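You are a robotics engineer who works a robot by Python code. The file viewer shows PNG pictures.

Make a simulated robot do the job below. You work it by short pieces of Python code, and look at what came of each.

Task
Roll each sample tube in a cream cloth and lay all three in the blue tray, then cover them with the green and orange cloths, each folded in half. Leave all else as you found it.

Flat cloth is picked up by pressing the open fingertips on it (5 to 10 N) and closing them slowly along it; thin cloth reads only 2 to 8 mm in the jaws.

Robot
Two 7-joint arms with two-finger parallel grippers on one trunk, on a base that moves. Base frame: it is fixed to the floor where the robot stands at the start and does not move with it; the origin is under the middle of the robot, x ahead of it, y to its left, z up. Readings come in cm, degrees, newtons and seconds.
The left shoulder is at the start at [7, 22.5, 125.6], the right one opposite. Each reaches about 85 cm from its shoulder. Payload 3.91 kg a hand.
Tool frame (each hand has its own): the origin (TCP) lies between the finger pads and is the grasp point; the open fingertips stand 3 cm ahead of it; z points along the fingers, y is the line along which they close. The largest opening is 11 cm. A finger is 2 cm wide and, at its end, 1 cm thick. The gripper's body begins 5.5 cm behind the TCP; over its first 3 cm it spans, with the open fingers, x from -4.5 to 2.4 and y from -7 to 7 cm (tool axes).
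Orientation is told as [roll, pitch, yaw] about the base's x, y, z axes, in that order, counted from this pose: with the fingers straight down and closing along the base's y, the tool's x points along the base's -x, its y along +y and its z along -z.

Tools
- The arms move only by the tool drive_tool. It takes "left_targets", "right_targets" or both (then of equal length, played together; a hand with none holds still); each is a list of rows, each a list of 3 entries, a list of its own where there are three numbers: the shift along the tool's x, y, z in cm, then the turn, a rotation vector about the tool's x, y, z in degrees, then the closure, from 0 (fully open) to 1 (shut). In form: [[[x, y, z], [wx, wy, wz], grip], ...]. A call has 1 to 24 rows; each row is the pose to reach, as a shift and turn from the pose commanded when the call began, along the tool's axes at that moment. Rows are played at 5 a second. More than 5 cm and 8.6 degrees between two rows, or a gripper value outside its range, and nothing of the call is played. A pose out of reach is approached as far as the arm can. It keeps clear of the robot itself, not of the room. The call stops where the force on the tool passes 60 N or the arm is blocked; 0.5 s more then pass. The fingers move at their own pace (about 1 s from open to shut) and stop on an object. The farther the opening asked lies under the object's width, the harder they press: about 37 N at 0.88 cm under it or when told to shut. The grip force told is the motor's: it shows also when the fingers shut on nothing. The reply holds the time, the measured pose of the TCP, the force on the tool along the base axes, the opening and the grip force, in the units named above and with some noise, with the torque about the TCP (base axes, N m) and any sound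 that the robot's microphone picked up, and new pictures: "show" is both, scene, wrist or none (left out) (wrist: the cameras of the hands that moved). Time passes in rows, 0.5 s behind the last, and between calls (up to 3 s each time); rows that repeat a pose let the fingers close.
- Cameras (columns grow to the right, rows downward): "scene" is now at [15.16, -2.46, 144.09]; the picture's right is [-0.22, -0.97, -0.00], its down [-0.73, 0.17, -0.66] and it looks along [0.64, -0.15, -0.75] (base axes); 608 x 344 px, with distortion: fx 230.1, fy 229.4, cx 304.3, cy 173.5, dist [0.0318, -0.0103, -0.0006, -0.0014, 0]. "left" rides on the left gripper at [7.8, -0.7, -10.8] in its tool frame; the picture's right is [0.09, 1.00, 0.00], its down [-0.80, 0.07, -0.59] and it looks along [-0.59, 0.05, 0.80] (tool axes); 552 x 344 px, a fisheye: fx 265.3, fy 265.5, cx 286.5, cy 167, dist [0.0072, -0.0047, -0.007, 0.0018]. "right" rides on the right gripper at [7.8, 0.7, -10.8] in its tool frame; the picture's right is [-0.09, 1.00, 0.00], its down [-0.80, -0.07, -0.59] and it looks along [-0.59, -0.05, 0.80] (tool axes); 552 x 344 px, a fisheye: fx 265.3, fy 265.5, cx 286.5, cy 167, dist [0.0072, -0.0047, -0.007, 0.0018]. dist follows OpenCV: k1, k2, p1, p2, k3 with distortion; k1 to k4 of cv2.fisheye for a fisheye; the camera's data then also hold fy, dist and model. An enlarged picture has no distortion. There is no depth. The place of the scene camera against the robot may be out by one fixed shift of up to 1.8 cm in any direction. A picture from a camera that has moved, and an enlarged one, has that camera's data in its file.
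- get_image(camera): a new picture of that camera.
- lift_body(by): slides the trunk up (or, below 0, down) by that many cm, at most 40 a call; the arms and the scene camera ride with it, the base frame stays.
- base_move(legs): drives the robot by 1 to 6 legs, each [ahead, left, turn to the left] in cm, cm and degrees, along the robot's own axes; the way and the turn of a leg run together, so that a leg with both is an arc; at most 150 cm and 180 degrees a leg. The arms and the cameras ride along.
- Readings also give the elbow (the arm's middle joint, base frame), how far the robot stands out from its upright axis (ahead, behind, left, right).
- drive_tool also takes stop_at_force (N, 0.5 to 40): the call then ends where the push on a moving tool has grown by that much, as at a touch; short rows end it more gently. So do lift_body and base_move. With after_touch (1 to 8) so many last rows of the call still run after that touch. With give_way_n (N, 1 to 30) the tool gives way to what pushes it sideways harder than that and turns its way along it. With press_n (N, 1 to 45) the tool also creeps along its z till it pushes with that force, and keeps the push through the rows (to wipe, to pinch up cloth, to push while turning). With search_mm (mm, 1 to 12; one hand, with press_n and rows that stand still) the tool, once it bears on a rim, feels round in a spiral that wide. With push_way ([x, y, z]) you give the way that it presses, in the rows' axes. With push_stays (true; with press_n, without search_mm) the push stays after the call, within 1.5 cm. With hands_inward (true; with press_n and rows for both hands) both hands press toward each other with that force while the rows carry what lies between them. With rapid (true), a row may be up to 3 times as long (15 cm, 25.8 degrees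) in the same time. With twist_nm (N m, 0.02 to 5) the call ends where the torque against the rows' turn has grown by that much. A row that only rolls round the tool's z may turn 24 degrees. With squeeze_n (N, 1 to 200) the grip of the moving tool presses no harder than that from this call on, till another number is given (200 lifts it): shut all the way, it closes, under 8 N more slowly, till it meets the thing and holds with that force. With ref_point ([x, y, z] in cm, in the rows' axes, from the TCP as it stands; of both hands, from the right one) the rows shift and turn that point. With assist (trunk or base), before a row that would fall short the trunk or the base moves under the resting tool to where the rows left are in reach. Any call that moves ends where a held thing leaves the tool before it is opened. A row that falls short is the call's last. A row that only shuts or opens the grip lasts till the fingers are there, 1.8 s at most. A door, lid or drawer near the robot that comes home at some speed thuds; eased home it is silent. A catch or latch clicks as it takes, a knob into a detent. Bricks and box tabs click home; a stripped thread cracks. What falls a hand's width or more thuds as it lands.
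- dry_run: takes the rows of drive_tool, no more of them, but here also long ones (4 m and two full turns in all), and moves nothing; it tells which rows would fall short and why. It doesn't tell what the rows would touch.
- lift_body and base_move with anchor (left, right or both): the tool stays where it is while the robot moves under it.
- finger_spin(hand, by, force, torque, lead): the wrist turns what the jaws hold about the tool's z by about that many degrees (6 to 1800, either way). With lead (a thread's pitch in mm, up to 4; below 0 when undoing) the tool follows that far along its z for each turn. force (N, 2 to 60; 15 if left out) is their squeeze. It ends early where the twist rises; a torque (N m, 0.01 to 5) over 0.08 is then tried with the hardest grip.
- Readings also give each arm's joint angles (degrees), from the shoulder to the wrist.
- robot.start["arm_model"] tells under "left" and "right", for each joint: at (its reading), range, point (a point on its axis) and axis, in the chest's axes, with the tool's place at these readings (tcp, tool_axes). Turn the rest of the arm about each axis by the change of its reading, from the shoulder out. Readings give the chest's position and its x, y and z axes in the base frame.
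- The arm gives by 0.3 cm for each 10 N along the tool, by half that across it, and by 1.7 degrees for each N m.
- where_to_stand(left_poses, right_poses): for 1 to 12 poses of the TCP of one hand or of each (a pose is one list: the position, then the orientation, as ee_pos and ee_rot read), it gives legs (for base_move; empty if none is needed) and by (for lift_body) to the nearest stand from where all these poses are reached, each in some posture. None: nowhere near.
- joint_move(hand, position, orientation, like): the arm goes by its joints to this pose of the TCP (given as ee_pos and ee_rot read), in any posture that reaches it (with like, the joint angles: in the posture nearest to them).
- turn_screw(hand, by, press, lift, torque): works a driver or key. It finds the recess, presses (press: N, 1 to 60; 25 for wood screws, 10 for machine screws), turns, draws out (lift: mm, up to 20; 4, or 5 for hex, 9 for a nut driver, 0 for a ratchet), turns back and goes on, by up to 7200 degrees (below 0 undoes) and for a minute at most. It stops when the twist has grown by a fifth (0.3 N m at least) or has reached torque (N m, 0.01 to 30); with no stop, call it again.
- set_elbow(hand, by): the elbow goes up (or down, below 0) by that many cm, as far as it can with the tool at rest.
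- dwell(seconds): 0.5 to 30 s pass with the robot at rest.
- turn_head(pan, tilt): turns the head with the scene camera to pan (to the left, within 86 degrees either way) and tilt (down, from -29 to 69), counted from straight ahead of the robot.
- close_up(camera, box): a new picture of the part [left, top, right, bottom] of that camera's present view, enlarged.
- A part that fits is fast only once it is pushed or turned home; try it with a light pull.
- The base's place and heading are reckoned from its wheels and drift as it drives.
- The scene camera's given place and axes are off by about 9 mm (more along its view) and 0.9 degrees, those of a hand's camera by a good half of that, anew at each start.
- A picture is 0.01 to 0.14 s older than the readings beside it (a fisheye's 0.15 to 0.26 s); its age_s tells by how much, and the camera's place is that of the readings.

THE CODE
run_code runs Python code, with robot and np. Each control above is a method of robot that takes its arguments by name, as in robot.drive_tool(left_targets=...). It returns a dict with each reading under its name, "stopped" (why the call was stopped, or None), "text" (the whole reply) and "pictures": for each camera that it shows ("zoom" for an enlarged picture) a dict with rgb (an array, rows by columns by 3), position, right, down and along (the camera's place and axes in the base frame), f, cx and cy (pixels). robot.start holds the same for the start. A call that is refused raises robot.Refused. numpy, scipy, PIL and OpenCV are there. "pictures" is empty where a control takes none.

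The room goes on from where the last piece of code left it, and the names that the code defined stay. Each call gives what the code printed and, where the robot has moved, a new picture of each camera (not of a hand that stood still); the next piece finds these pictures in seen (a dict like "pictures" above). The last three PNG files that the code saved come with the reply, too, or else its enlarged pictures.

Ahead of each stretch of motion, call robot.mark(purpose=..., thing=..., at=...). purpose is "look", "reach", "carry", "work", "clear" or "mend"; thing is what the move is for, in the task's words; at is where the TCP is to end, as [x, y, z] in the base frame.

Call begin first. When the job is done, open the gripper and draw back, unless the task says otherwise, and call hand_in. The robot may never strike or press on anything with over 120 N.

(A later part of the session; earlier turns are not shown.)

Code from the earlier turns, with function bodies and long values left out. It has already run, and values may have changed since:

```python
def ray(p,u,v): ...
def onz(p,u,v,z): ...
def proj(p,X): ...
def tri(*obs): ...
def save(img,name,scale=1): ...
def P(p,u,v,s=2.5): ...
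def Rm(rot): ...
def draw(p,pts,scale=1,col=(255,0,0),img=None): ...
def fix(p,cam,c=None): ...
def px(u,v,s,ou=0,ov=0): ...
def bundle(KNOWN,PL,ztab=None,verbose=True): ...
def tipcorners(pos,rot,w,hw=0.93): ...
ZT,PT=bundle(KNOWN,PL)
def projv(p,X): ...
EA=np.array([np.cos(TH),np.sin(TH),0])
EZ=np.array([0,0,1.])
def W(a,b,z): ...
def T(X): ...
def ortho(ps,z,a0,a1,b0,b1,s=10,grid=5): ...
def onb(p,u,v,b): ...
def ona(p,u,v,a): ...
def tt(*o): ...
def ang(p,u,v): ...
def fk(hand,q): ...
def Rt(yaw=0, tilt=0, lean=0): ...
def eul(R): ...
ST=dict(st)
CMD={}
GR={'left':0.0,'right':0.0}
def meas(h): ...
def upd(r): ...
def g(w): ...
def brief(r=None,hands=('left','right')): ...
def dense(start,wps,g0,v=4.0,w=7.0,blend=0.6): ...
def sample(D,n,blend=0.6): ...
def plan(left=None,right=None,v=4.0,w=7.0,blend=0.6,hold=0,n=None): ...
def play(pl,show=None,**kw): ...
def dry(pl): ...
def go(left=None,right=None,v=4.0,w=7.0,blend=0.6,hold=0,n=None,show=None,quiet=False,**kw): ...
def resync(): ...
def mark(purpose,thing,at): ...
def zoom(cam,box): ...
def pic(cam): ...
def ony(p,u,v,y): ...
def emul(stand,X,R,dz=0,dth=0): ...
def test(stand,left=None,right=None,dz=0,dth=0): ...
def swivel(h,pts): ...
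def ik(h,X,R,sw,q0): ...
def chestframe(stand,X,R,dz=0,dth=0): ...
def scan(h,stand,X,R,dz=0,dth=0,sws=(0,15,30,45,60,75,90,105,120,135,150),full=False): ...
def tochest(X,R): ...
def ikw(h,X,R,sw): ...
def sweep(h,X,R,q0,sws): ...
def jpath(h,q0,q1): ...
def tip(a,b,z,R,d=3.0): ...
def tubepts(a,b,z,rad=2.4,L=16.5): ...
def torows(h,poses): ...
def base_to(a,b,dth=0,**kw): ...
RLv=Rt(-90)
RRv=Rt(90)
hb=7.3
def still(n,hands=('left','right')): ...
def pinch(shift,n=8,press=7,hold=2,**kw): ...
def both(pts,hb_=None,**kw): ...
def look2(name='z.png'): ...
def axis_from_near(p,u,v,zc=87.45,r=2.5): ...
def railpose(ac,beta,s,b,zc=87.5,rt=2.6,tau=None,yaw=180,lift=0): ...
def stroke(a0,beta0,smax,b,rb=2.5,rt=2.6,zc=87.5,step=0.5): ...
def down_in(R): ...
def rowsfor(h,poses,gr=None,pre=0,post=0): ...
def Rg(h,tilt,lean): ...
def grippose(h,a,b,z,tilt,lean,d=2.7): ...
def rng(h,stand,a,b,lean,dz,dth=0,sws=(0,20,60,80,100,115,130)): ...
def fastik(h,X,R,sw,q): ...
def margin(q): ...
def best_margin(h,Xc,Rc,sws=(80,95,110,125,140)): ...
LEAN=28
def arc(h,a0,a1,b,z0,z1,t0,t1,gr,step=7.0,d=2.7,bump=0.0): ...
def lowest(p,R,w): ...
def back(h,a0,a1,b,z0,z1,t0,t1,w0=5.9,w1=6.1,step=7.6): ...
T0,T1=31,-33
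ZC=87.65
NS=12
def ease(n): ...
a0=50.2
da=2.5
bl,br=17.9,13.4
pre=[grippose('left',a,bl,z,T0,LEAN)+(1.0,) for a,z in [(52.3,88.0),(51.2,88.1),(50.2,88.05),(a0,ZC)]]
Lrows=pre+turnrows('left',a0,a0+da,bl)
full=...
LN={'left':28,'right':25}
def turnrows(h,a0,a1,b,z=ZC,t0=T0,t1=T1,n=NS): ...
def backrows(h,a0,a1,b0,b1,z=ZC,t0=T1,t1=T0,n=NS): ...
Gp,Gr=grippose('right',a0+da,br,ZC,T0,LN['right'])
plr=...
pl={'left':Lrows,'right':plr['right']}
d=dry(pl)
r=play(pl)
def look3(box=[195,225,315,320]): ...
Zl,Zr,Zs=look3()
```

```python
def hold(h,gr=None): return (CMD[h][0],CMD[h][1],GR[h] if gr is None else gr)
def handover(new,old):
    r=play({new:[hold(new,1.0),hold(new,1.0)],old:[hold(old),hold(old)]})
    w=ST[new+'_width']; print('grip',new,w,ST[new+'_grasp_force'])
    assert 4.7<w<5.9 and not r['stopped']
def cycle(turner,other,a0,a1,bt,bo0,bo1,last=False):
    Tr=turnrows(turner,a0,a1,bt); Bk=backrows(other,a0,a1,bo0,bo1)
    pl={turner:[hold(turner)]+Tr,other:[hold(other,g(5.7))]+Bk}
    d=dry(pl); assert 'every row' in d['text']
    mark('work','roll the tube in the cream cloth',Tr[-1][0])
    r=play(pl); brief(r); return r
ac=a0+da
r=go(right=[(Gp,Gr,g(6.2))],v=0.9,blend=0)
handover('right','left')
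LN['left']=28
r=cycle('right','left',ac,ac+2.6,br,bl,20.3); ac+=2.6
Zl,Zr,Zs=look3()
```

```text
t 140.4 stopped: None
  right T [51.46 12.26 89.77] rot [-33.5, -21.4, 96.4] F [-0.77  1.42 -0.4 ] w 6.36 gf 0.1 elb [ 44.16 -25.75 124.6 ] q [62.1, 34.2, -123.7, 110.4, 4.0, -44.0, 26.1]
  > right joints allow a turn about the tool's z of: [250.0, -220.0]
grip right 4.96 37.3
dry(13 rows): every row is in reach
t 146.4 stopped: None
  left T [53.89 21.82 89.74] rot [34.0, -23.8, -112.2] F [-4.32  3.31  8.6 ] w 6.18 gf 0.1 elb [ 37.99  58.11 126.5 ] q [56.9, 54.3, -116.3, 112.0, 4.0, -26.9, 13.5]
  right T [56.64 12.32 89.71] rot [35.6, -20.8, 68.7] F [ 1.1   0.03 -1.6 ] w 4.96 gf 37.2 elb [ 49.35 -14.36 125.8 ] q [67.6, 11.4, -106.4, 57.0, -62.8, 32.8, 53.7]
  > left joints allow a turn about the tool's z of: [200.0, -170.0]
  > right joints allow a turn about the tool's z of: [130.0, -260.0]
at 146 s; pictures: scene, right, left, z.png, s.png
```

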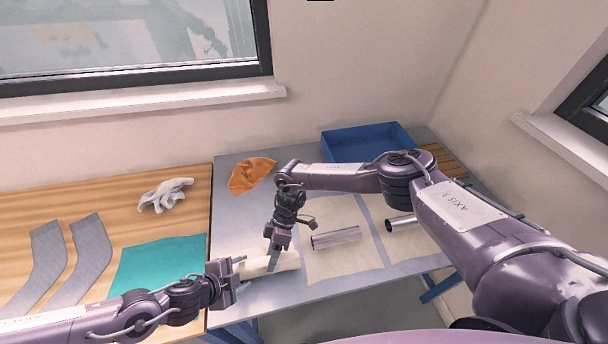

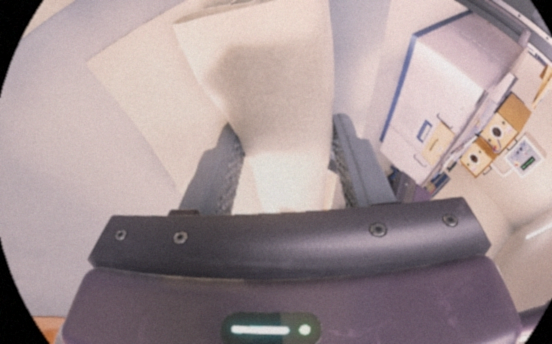

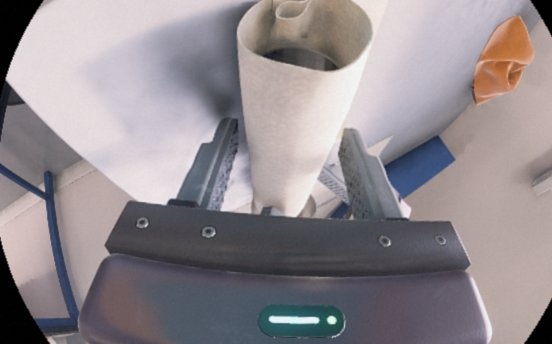

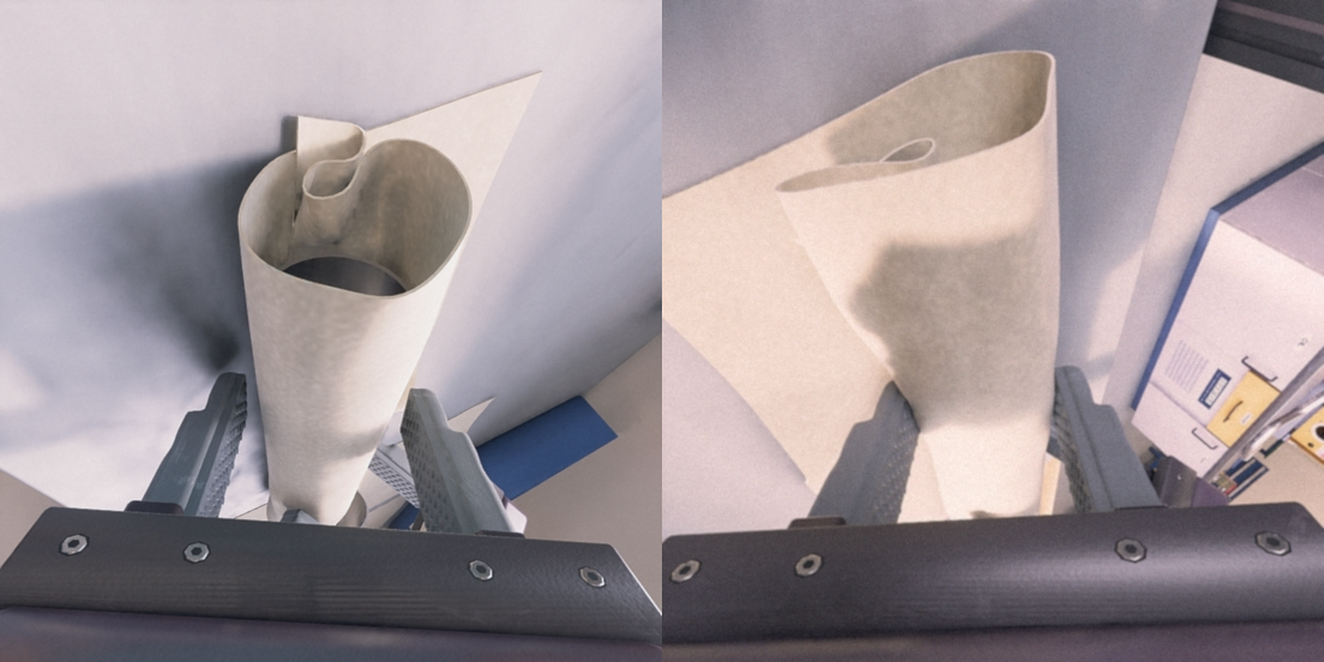

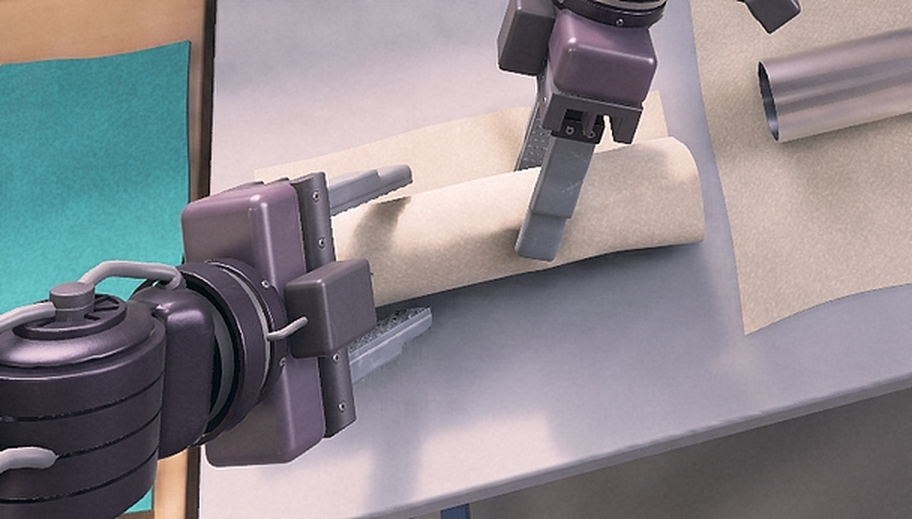

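```python
save(ortho([Zs],85.0,45,68,0,36,s=26),'o.png')
print(T(onz(Zl,*px(543,71,1.2),85.05)), T(onz(pic('right'),87,63,85.0)), ac)
```

```text
[62.32 28.93 85.05] [62.03  5.49 85.  ] 55.300000000000004
at 146 s; pictures: o.png
```

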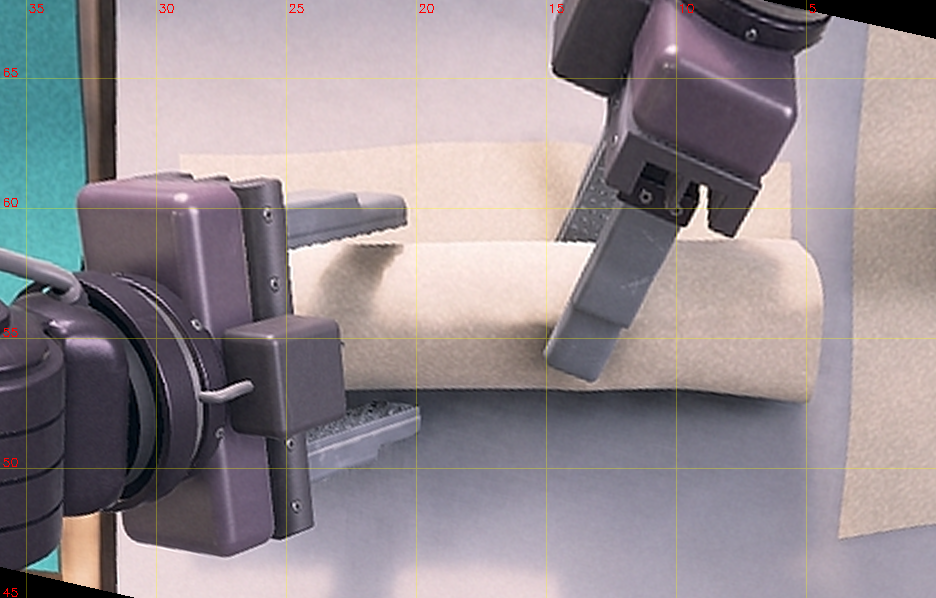

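```python
ZH={'left':87.85,'right':87.68}
def turnrows(h,a0,a1,b,t0=T0,t1=T1,n=NS):
    z=ZH[h]; return [grippose(h,a0+(a1-a0)*x,b,z+0.08*np.sin(np.pi*x),t0+(t1-t0)*x,LN[h],2.65)+(1.0,) for x in ease(n)]
def backrows(h,a0,a1,b0,b1,t0=T1,t1=T0,n=NS,l1=None,d1=2.65):
    z=ZH[h]; l0=LN[h]; l1=l0 if l1 is None else l1
    out=[]; e=[1.3,2.2]+[2.4]*(n-5)+[2.0,1.0,0.0]; ws=[7.6]*(n-4)+[6.1]*4
    for i,x in enumerate(ease(n)):
        y=np.clip((x-0.4)/0.6,0,1)
        out.append(grippose(h,a0+(a1-a0)*x,b0+(b1-b0)*y,z,t0+(t1-t0)*x,l0+(l1-l0)*y,2.65+(d1-2.65)*x+e[i])+(g(ws[i]),))
    return out
LN['left']=28
pL=[grippose('left',ac,b,z,T0,28,2.65)+(g(6.15),) for b,z in [(21.3,88.0),(22.4,87.85)]]
Tr=turnrows('left',ac,ac+2.6,22.4); Bk=backrows('right',ac,ac+2.6,br,17.9,t1=22,l1=12,d1=2.2)
print(lowest(*Bk[-1][:2],6.1))
d=dry({'left':pL+Tr,'right':[hold('right')]*2+Bk}); assert 'every row' in d['text']
r=play({'left':pL})
handover('left','right')
mark('work','roll the tube in the cream cloth',Tr[-1][0])
r=play({'left':[hold('left')]+Tr,'right':[hold('right',g(5.7))]+Bk}); brief(r); ac+=2.6
Zl,Zr,Zs=look3()
```

```text
85.2580268689399
dry(14 rows): every row is in reach
grip left 5.0 36.5
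t 152.7 stopped: None
  left T [59.21 23.73 89.66] rot [-36.2, -23.2, -81.1] F [ 0.97  0.32 -1.5 ] w 4.96 gf 36.8 elb [ 48.93  44.91 127.6 ] q [70.8, 23.4, -112.3, 57.7, -62.1, 41.6, 43.7]
  right T [57.15 17.44 89.69] rot [-22.2, -11.2, 87.5] F [ 0.13 -0.29  0.2 ] w 6.07 gf 0.0 elb [ 49.27 -15.37 126.  ] q [68.3, 13.3, -112.0, 92.7, -42.4, -39.5, 64.6]
  > left joints allow a turn about the tool's z of: [250.0, -140.0]
  > right joints allow a turn about the tool's z of: [260.0, -270.0]
at 153 s; pictures: scene, right, left, z.png, s.png
```

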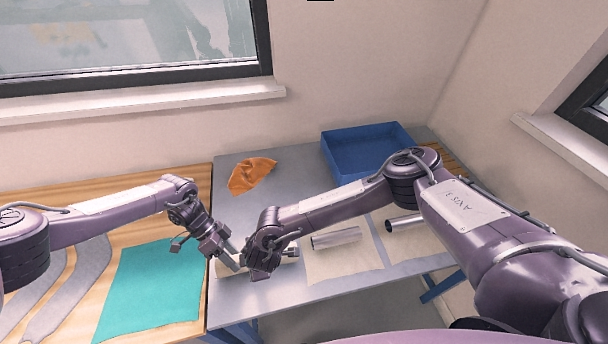

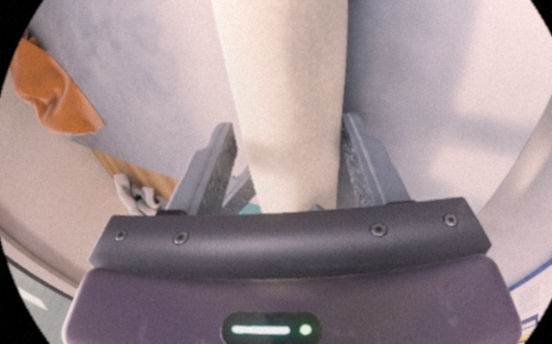

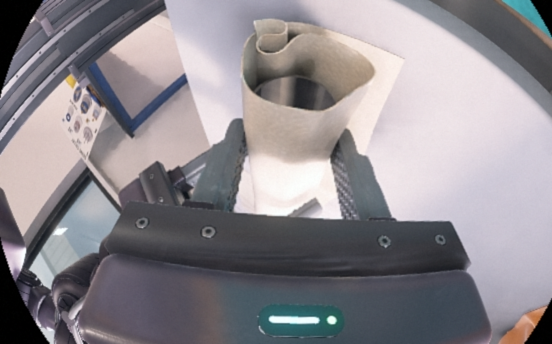

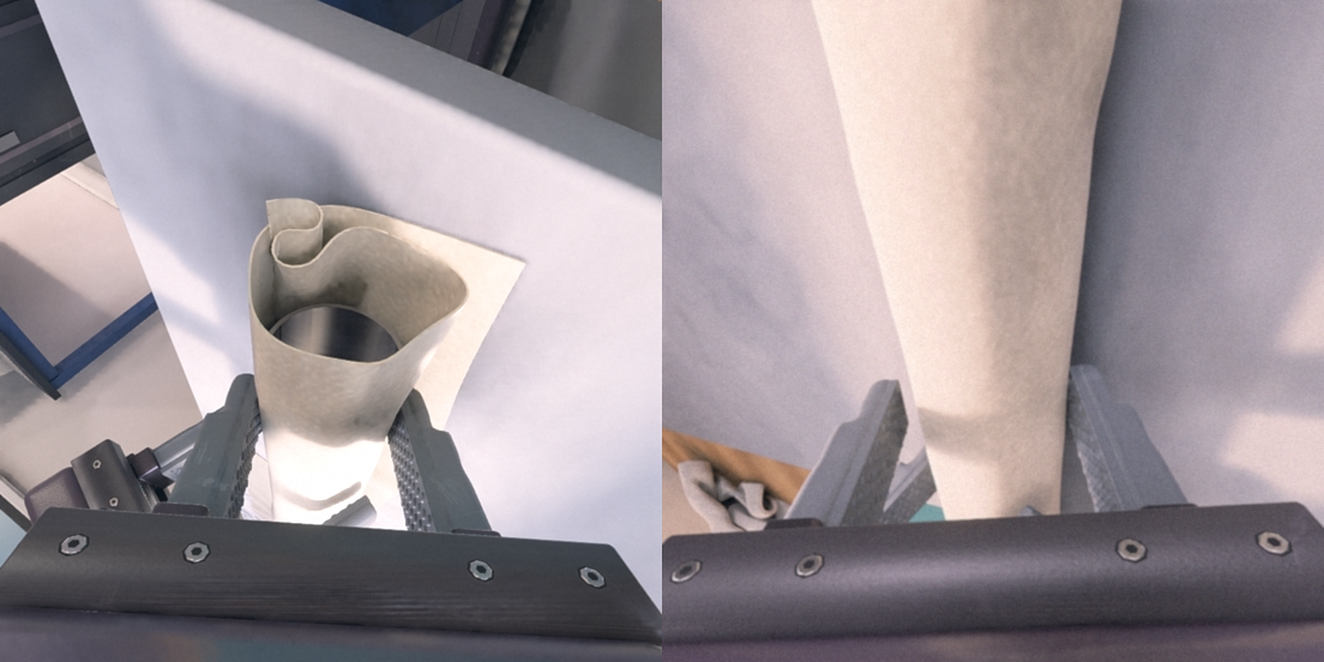

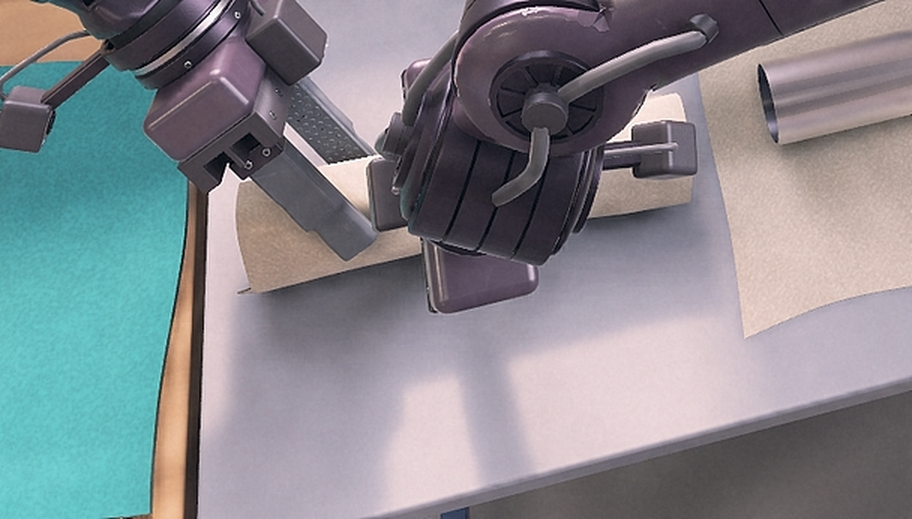

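```python
def gp(h,a,b,z,tl,ln,d=2.65): return grippose(h,a,b,z,tl,ln,d)
for S in [(26,-9),(24,-9),(27,-12)]:
    print('==',S)
    test(S,right=[gp('right',68,-10,100,10,12),gp('right',85,-33.8,101,15,12),gp('right',93,-33.8,92,15,12),gp('right',84.6,-33.8,88,-10,12),gp('right',84.6,-33.8,97,-5,12),
                  (W(60,-20,100),Rt(90)),(W(51.3,-15.8,92),Rt(90)),(W(51.3,-15.8,88),Rt(90)),(W(58,-15.8,94),Rt(90,-5)),(W(65,-15.8,93),Rt(90,-22)),
                  gp('right',62.8,-11,87.7,31,25),gp('right',56,-11,87.7,-33,25),gp('right',58,-11,87.7,31,25),gp('right',66,-11,87.7,-33,25),gp('right',98.2,-33.8,96,25,12),gp('right',98.2,-33.8,88,20,12)],
           left=[(W(62,12,105),Rt(-90))]*5+[(W(58,5,100),Rt(-90)),(W(51.3,-1.2,92),Rt(-90)),(W(51.3,-1.2,88),Rt(-90)),(W(58,-1.2,94),Rt(-90,-5)),(W(65,-1.2,93),Rt(-90,-22)),
                  gp('left',62.8,-6,90,0,25),gp('left',56,-6,87.7,31,25),gp('left',58,-6,87.7,-33,25),gp('left',66,-6,87.7,31,25),(W(62,12,105),Rt(-90)),(W(62,12,105),Rt(-90))])
```

```text
== (26, -9)
(26, -9) 0 every row is in reach
== (24, -9)
(24, -9) 0 right hand would fall short: row 16 (row 16: joint 3 at its end (1 is at the shoulder); short by 1.7 cm and 1.0 degrees; the last pose is in reach with the trunk moved by -5.0 cm; with assist the robot looks for a place from which the rows are in reach)
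== (27, -12)
(27, -12) 0 every row is in reach
at 153 s; pictures: scene
```

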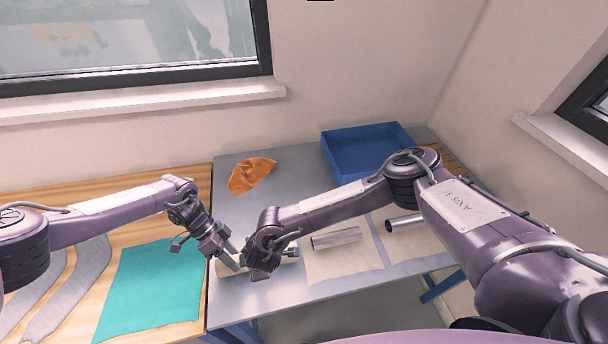

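```python
for S in [(26,-12),(26,-16),(26,-20)]:
  for bb in (-8.5,-34.9):
    print('==',S,bb)
    test(S,right=[gp('right',68,-20,100,10,12),(W(60,bb-11,100),Rt(90)),(W(51.3,bb-7.3,92),Rt(90)),(W(51.3,bb-7.3,88),Rt(90)),(W(58,bb-7.3,94),Rt(90,-5)),(W(65,bb-7.3,93),Rt(90,-20)),
                  gp('right',62.8,bb-2.5,87.7,31,25),gp('right',58,bb-2.5,87.7,-33,25),gp('right',60,bb-2.5,87.7,31,25),gp('right',66,bb-2.5,87.7,-33,25),gp('right',66,bb-2.5,97,0,12),gp('right',98.2,-33.8,96,25,12),gp('right',98.2,-33.8,88,20,12)],
           left=[(W(62,12,105),Rt(-90)),(W(58,bb+13,100),Rt(-90)),(W(51.3,bb+7.3,92),Rt(-90)),(W(51.3,bb+7.3,88),Rt(-90)),(W(58,bb+7.3,94),Rt(-90,-5)),(W(65,bb+7.3,93),Rt(-90,-20)),
                  gp('left',62.8,bb+2.5,90,0,25),gp('left',58,bb+2.5,87.7,31,25),gp('left',60,bb+2.5,87.7,-33,25),gp('left',66,bb+2.5,87.7,31,25),(W(62,5,105),Rt(-90)),(W(62,5,105),Rt(-90)),(W(62,5,105),Rt(-90))])
for S in [(26,-16)]:
    for X,R in [(W(51.3,-42.2,88),Rt(90)),gp('right',60,-37.4,87.7,31,25),gp('right',60,-37.4,87.7,0,25),gp('right',60,-37.4,87.7,-33,25)]:
        print(scan('right',S,X,R,12,sws=(75,90,105,120,135)))
```

```text
== (26, -12) -8.5
(26, -12) 0 every row is in reach
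== (26, -12) -34.9
(26, -12) 0 left hand would fall short: row 3, 4, 6, 7 (row 3: the arm would meet the robot's body; short by 1.0 cm and 0.0 degrees; another posture of the arm reaches the last pose; with assist the robot looks for a place from which the rows are in reach)
== (26, -16) -8.5
(26, -16) 0 every row is in reach
== (26, -16) -34.9
(26, -16) 0 every row is in reach
== (26, -20) -8.5
(26, -20) 0 every row is in reach
== (26, -20) -34.9
(26, -20) 0 every row is in reach
75(m13,y-46) 90(m22,y-49) 105(m25,y-49) 120(m17,y-48)
75(m27,y-45) 90(m27,y-49) 105(m27,y-51) 120(m21,y-51)
75(m14,y-46) 90(m26,y-48) 105(m37,y-49) 120(m19,y-48)
105(m2,y-42) 120(m15,y-42) 135(m15,y-41)
at 153 s; pictures: scene
```

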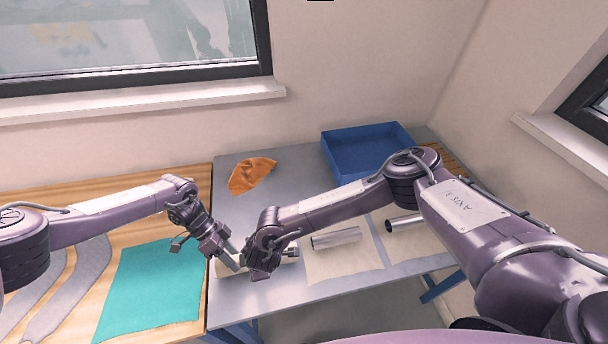

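```python
handover('right','left')
p,R=CMD['left']
mark('carry','rolled tube',W(68,0,105))
pl=plan(left=[(p-R[:,2]*2.0,R,g(5.9),1.0),(p-R[:,2]*5,R,g(7)),(W(58,32,104),Rt(-90,0,-10),g(5))],
        right=[gp('right',ac+0.4,17.9,88.0,19,12,2.2)+(None,0.25),gp('right',ac+1.2,17.5,93,12,12,2.2)+(None,2.0),gp('right',61,13,101,12,12,2.2)+(None,3),gp('right',68,0,103,12,12,2.2)+(None,3)])
pl={'left':[hold('left',g(5.8))]+pl['left'],'right':[hold('right')]+pl['right']}
d=dry(pl); assert 'every row' in d['text']
r=play(pl); brief(r)
assert not r['stopped'] and ST['right_width']>4.7
r=base_to(26,-15.5)
S4=pic('scene');L4=pic('left');R4=pic('right')
save(ortho([S4],ZT,42,112,-78,36,s=11),'o.png')
```

```text
grip right 5.11 37.3
dry(16 rows): every row is in reach
t 158.3 stopped: None
  left T [ 58.01  32.05 103.9 ] rot [0.1, -10.2, -97.0] F [ 0.21 -2.59 -1.9 ] w 5.11 gf 0.1 elb [ 40.84  58.65 138.2 ] q [93.7, 56.1, -109.5, 112.8, -65.4, 1.1, 55.7]
  right T [ 67.59  -0.54 105.12] rot [-12.3, -11.5, 85.6] F [ 0.56  0.37 -4.3 ] w 5.03 gf 34.5 elb [ 45.34 -28.93 135.5 ] q [85.4, 42.2, -97.0, 98.7, -63.7, -8.0, 52.8]
  > left joints allow a turn about the tool's z of: [230.0, -120.0]
  > right joints allow a turn about the tool's z of: [130.0, -240.0]
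t 169.5 stopped: None
  left T [ 68.44   4.65 103.91] rot [0.0, -10.2, -96.4] F [ 0.74 -1.12  0.  ] w 5.11 gf 0.0 elb [ 51.09  30.97 138.2 ] q [93.7, 56.1, -109.5, 112.7, -65.4, 1.2, 55.7]
  right T [ 78.35 -27.85 105.16] rot [-12.3, -11.5, 86.1] F [-0.95  0.39 -3.2 ] w 5.03 gf 34.4 elb [ 56.39 -56.52 135.6 ] q [85.4, 42.2, -97.0, 98.8, -63.8, -8.0, 52.9]
base [ 25.93 -15.08   0.  ] 0.09999999999999964
at 170 s; pictures: scene, right, left, o.png
```

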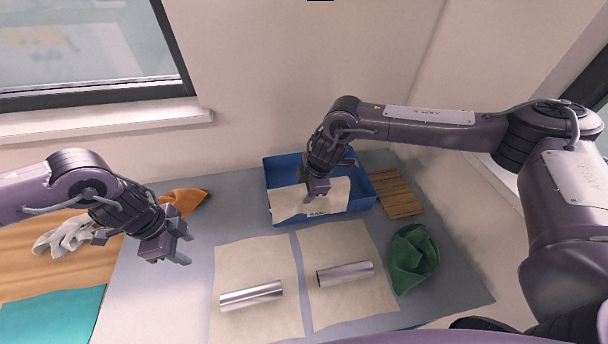

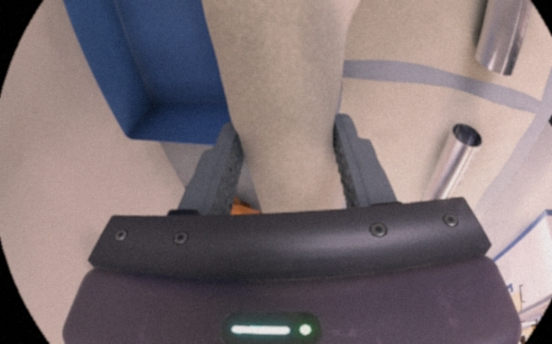

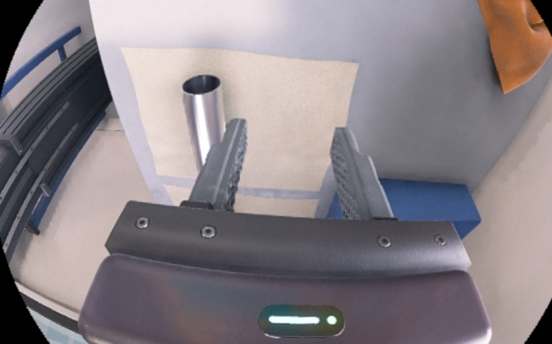

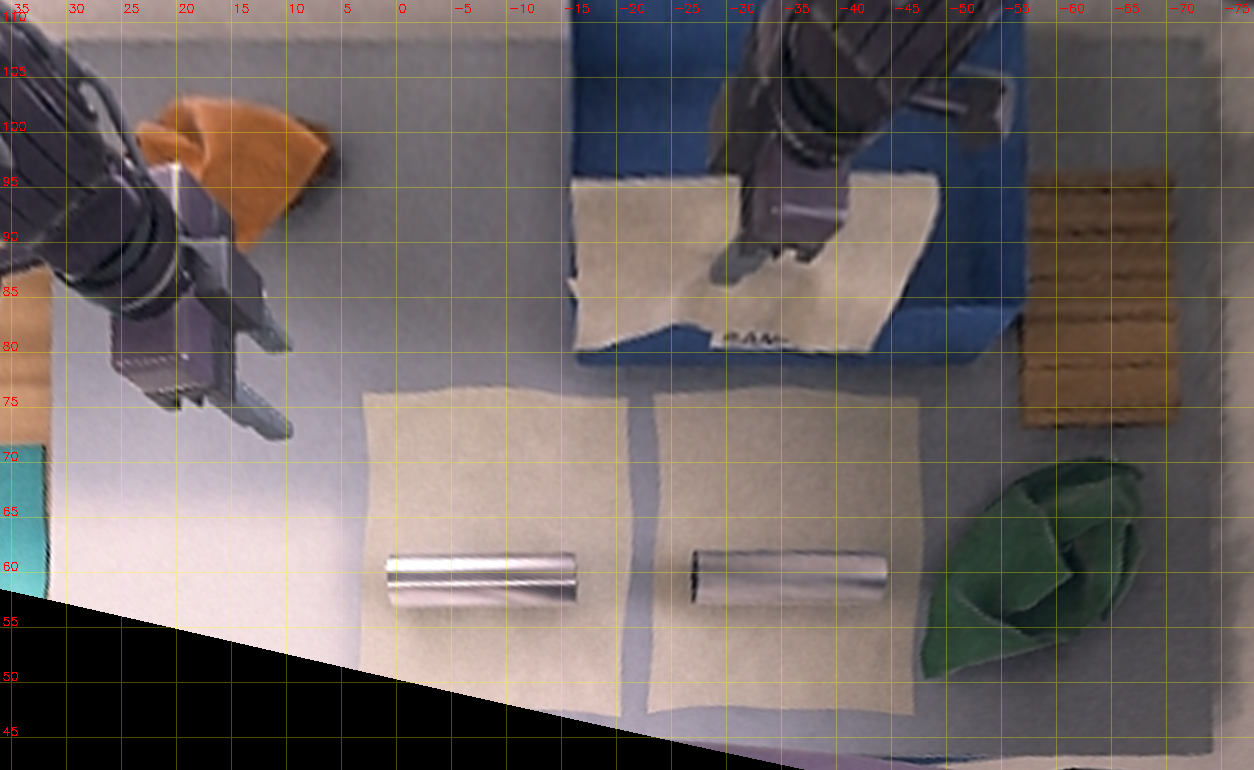

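```python
BT=-34.1
def tray_path(slot,t_end,t_in=14,sweep=8.5,ln=12,top=103):
    ai=min(slot+sweep,100.3)
    return [gp('right',ai-3,BT+1,top-0.5,t_in,ln,2.2)+(None,),gp('right',ai,BT,97.5,t_in,ln,2.2)+(None,3),gp('right',ai,BT,92.8,t_in,ln,2.2)+(None,2.2),
            gp('right',slot+0.55*(ai-slot),BT,90.4,(t_in+t_end)/2,ln,2.2)+(None,1.6),gp('right',slot+0.15*(ai-slot),BT,89.0,t_end+1,ln,2.2)+(None,1.2),gp('right',slot,BT,88.6,t_end,ln,2.2)+(None,0.9)]
wp=tray_path(84.3,-10)
pl=plan(right=wp,blend=0.5); d=dry(pl); assert 'every row' in d['text']
mark('carry','rolled tube',wp[-1][0])
r=play(pl); brief(r,['right'])
r=go(right=[gp('right',84.3,BT,87.6,-10,12,2.2)+(None,)],v=0.3,blend=0,stop_at_force=5)
p,R=meas('right'); print('centre',T(p+R[:,2]*2.2))
Zs=zoom('scene',[255,140,385,230]); save(Zs['rgb'],'s.png',1.6)
```

```text
dry(16 rows): every row is in reach
t 173.5 stopped: None
  right T [ 85.05 -34.53  90.66] rot [10.1, -11.8, 81.4] F [ 0.6   0.88 -5.5 ] w 5.03 gf 35.1 elb [ 61.48 -40.1  128.5 ] q [74.3, 7.6, -121.9, 23.2, -64.1, 37.8, 25.2]
  > right joints allow a turn about the tool's z of: [150.0, -220.0]
t 174.9 stopped: stopped in row 5 (right hand): the force on the tool changed by as much as was asked; the commanded pose now lies on the row's line, as far along as the tool got
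  right T [ 85.02 -34.61  90.15] rot [10.2, -11.9, 81.4] F [-0.17  0.58 -3.6 ] w 5.03 gf 34.7 elb [ 61.33 -39.72 128.1 ] q [73.5, 6.7, -123.4, 21.7, -63.2, 39.4, 25.4]
  > right joints allow a turn about the tool's z of: [150.0, -220.0]
  > stopped in row 5 (right hand): the force on the tool changed by as much as was asked; the commanded pose now lies on the row's line, as far along as the tool got
centre [ 84.64 -34.15  88.03]
at 175 s; pictures: scene, right, s.png
```

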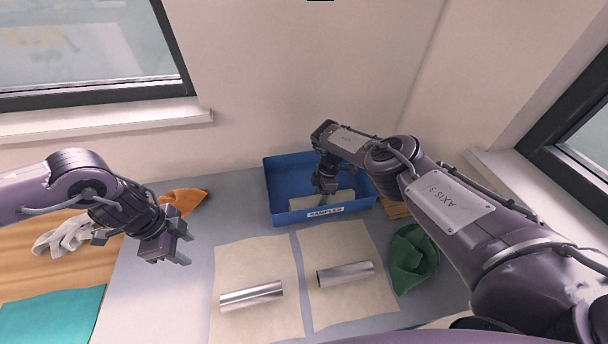

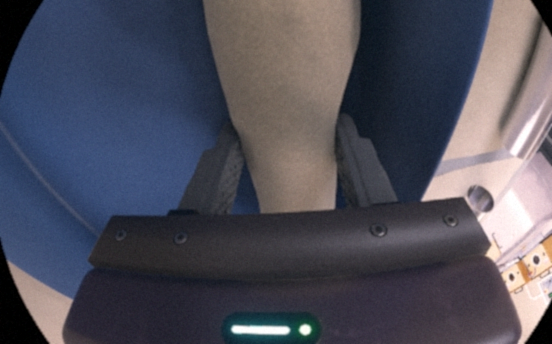

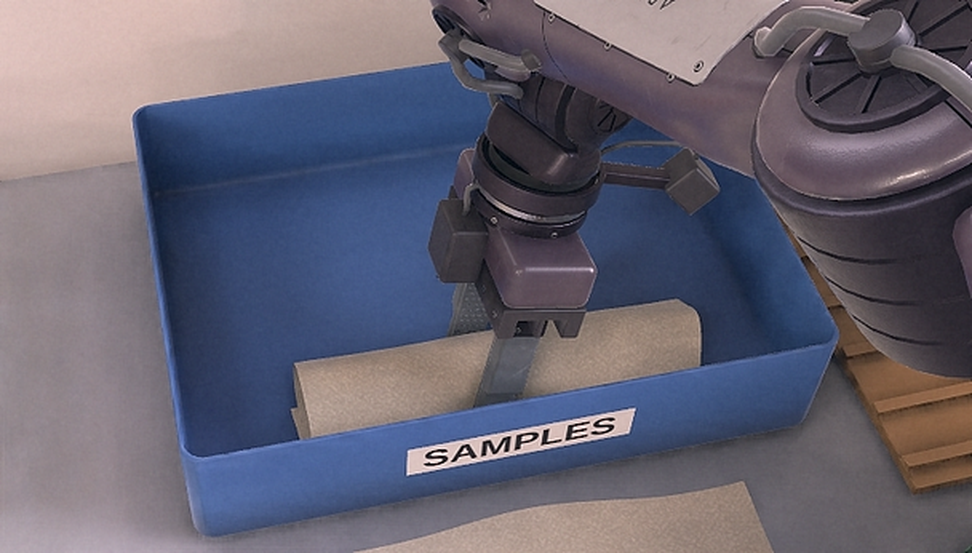

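```python
def release_from_tray():
    p,R=CMD['right']
    mark('clear','rolled tube',p-R[:,2]*8)
    r=play({'right':[(p-EZ*0.12,R,1.0),(p-EZ*0.12,R,g(6.1))]})
    return p,R
p,R=release_from_tray()
bc=-8.6; ap=50.3
mark('reach','near edge of the cream cloth',W(ap,bc,88))
pl=plan(right=[(p-R[:,2]*3.5,R,None,1.5),(p-R[:,2]*9,R,None,3),(W(74,-30,102),Rt(90,0,6),g(4)),(W(55,bc-hb-2,98),RRv,g(3)),(W(ap,bc-hb,94),RRv,g(3)),(W(ap,bc-hb,90.3),RRv,g(3),2.0)],
        left=[(W(55,bc+hb+3,99),RLv,g(3)),(W(ap,bc+hb,94),RLv,g(3)),(W(ap,bc+hb,90.3),RLv,g(3),2.0)]); d=dry(pl)
assert 'every row' in d['text']
r=play(pl); brief(r)
def wristortho(a0,a1,b0,b1,s=18,z=85.0):
    Zl=zoom('left',[130,0,450,230]); Zr=zoom('right',[130,0,450,230])
    save(np.hstack([ortho([pic('left'),Zl],z,a0,a1,b0,b1,s=s),ortho([pic('right'),Zr],z,a0,a1,b0,b1,s=s)]),'o.png'); return Zl,Zr
Zl,Zr=wristortho(42,68,bc-15,bc+15,s=24)
Zs=zoom('scene',[255,140,385,230]); save(Zs['rgb'],'s.png',1.3)
```

```text
dry(19 rows): every row is in reach
t 180.6 stopped: None
  left T [50.27 -1.31 90.28] rot [-0.1, -0.3, -96.8] F [0.62 0.68 2.  ] w 3.0 gf 0.1 elb [ 55.55  24.85 129.  ] q [71.6, 39.3, -121.8, 122.9, -58.1, -34.7, 77.4]
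  right T [ 50.   -15.7   90.35] rot [0.0, 0.0, 82.8] F [-0.7  -0.08 -0.5 ] w 2.92 gf 0.2 elb [ 61.25 -39.83 127.8 ] q [72.8, 7.2, -119.5, 109.4, -65.1, -26.6, 101.4]
  > left joints allow a turn about the tool's z of: [260.0, -100.0]
  > right joints allow a turn about the tool's z of: [80.0, -190.0]
at 181 s; pictures: scene, right, left, o.png, s.png
```

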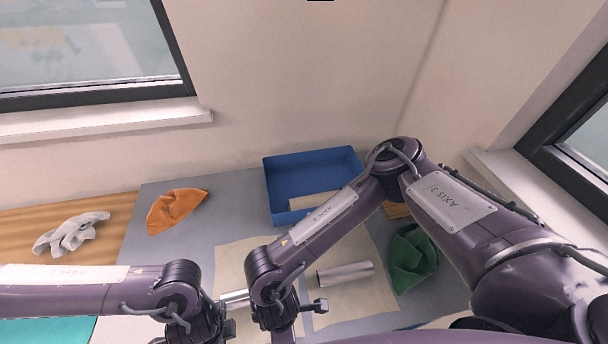

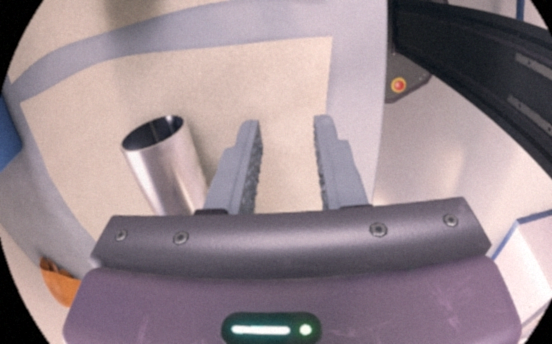

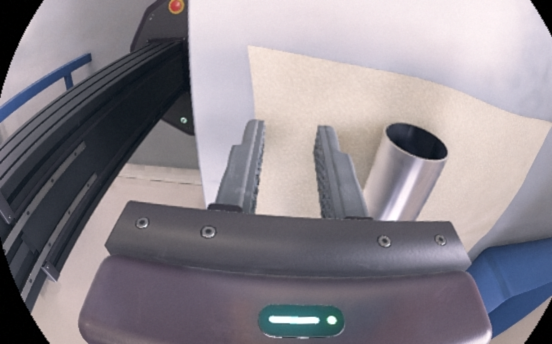

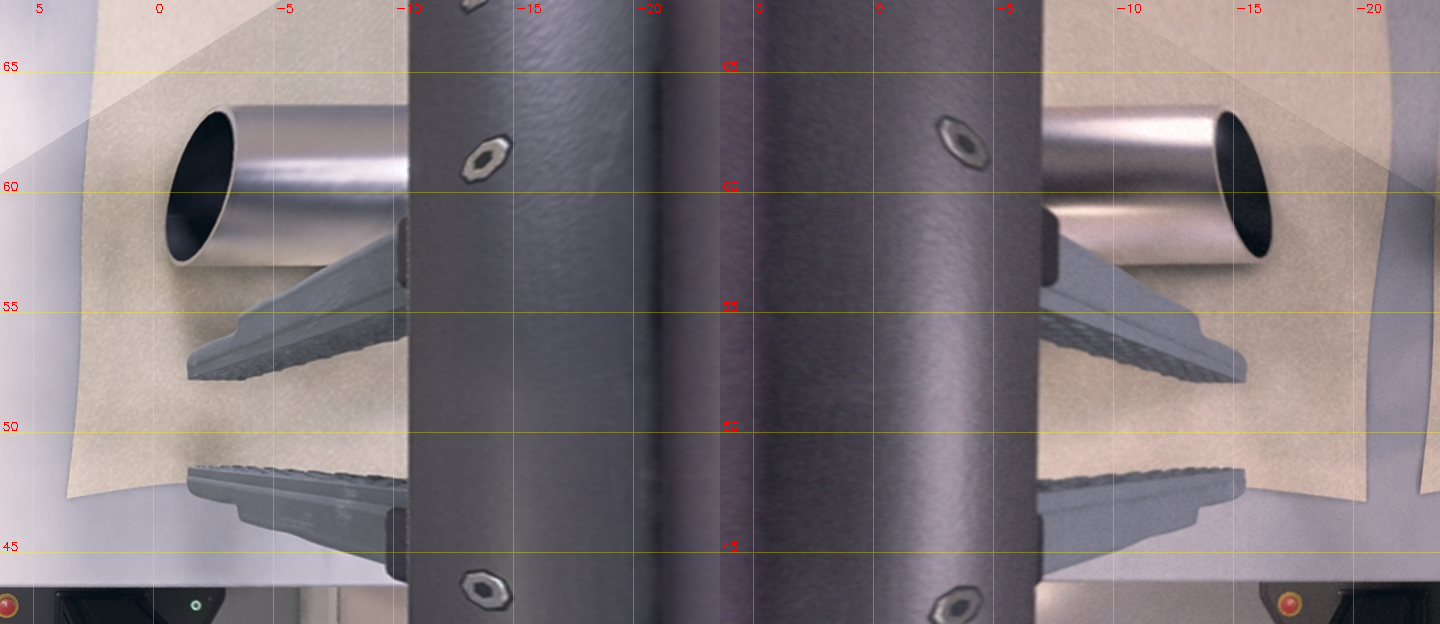

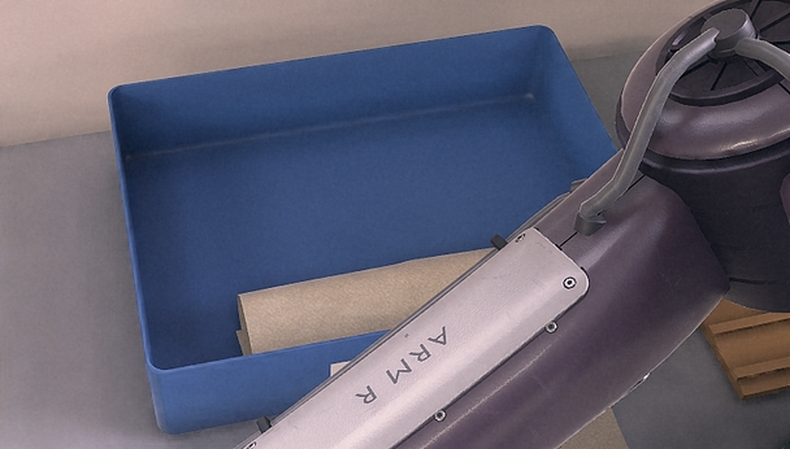

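```python
def pinch(shift,ws,press=7,pre=4,hold_=2,**kw):
    pl={}
    for h,sv in shift.items():
        p,R=CMD[h]; w0=11*(1-GR[h]); seq=[w0]*pre+list(ws)+[ws[-1]]*hold_; rows=[]; prev=w0; cur=0.0
        for w in seq:
            cur=min(1-prev/w0,cur+0.25)
            rows.append((p+np.array(sv)*cur,R,g(w))); prev=w
        pl[h]=rows
    r=play(pl,press_n=press,**kw); brief(r,list(shift)); return r
def press_pinch(ap):
    r=go(left=[(W(ap,bc+hb,88.4),RLv,None)],right=[(W(ap,bc-hb,88.25),RRv,None)],v=1.0,blend=0,quiet=True)
    mark('work','pinch the edge of the cream cloth',W(ap+1.3,bc,88))
    return pinch({'left':EA*1.3,'right':EA*1.3},[2.5,2.0,1.5,0],squeeze_n=200,hold_=3)
r=press_pinch(50.3)
Zl,Zr=look2()
```

```text
t 184.9 stopped: None
  left T [51.63 -1.37 88.12] rot [-0.2, -0.3, -97.0] F [-3.5  -2.73  7.3 ] w 0.18 gf 36.7 elb [ 55.72  24.27 128.3 ] q [70.4, 37.9, -122.6, 117.4, -54.4, -33.1, 72.8]
  right T [ 51.17 -15.65  87.98] rot [0.3, -0.2, 82.9] F [-1.3  -0.05  6.1 ] w 0.18 gf 31.8 elb [ 60.87 -40.07 126.8 ] q [70.8, 7.6, -120.9, 104.2, -61.3, -26.2, 95.5]
  > left joints allow a turn about the tool's z of: [260.0, -110.0]
  > right joints allow a turn about the tool's z of: [90.0, -290.0]
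at 185 s; pictures: scene, right, left, z.png
```

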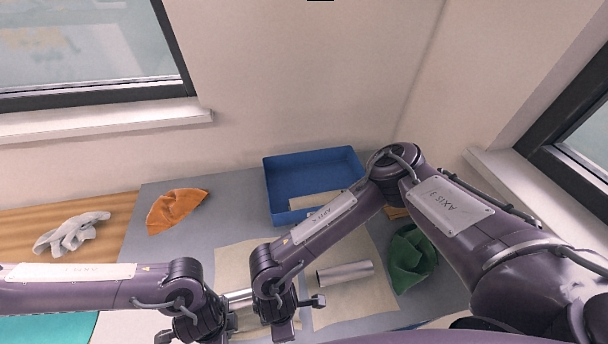

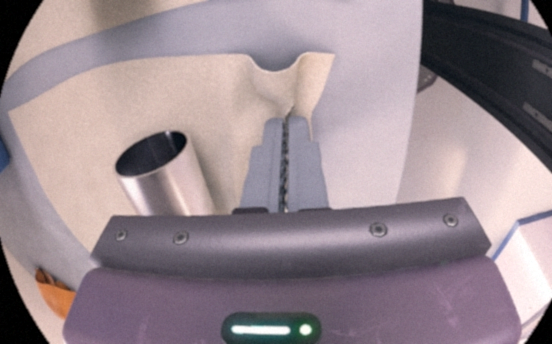

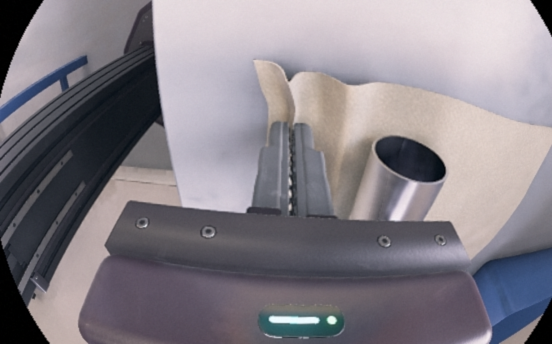

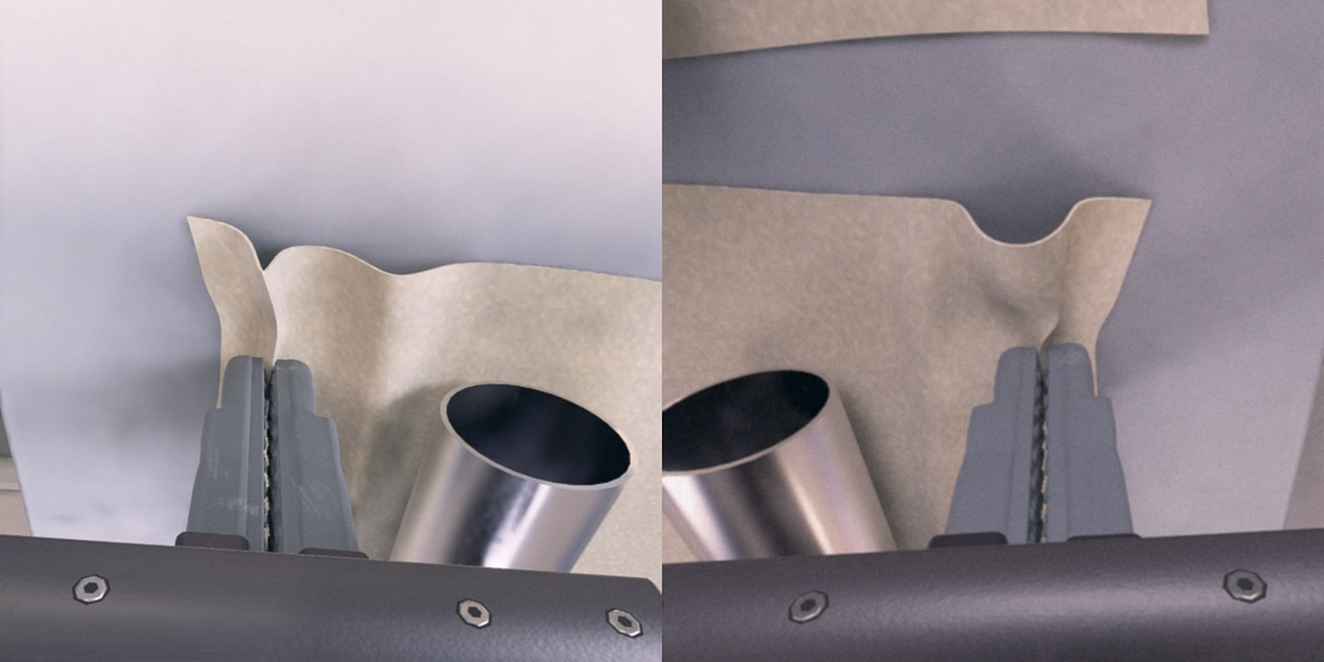

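```python
def flap(a_t):
    o=a_t-58.5
    pts=[(51.8+o,85.9,0,0),(52.5+o,87.3,0,0),(53.9+o,89.2,0,0),(56.1+o,90.5,-3,0),(58.5+o,90.85,-7,0),(61+o,90.85,-12,0),(63.5+o,90.65,-17,0),(65.5+o,90.25,-21,0)]
    pl=both(pts,v=1.0,blend=0.5); d=dry(pl); assert 'every row' in d['text']
    mark('work','fold the cream cloth over the tube',W(65.5+o,bc,93))
    r=play(pl); brief(r); resync()
flap(58.45)
Zl,Zr=look2()
```

```text
dry(20 rows): every row is in reach
t 189.4 stopped: None
  left T [66.65 -1.28 92.88] rot [-20.9, 0.2, -96.3] F [-0.21 -1.64  0.5 ] w 0.18 gf 36.7 elb [ 60.14  18.45 131.9 ] q [79.9, 25.5, -113.2, 82.2, -72.8, 11.8, 56.9]
  right T [ 66.69 -15.91  92.84] rot [20.9, 0.1, 83.3] F [ 0.36  0.35 -1.7 ] w 0.18 gf 31.8 elb [ 62.24 -38.   131.  ] q [78.8, 3.8, -113.4, 68.9, -71.9, 16.8, 65.8]
  > left joints allow a turn about the tool's z of: [240.0, -120.0]
  > right joints allow a turn about the tool's z of: [110.0, -260.0]
at 190 s; pictures: scene, right, left, z.png
```

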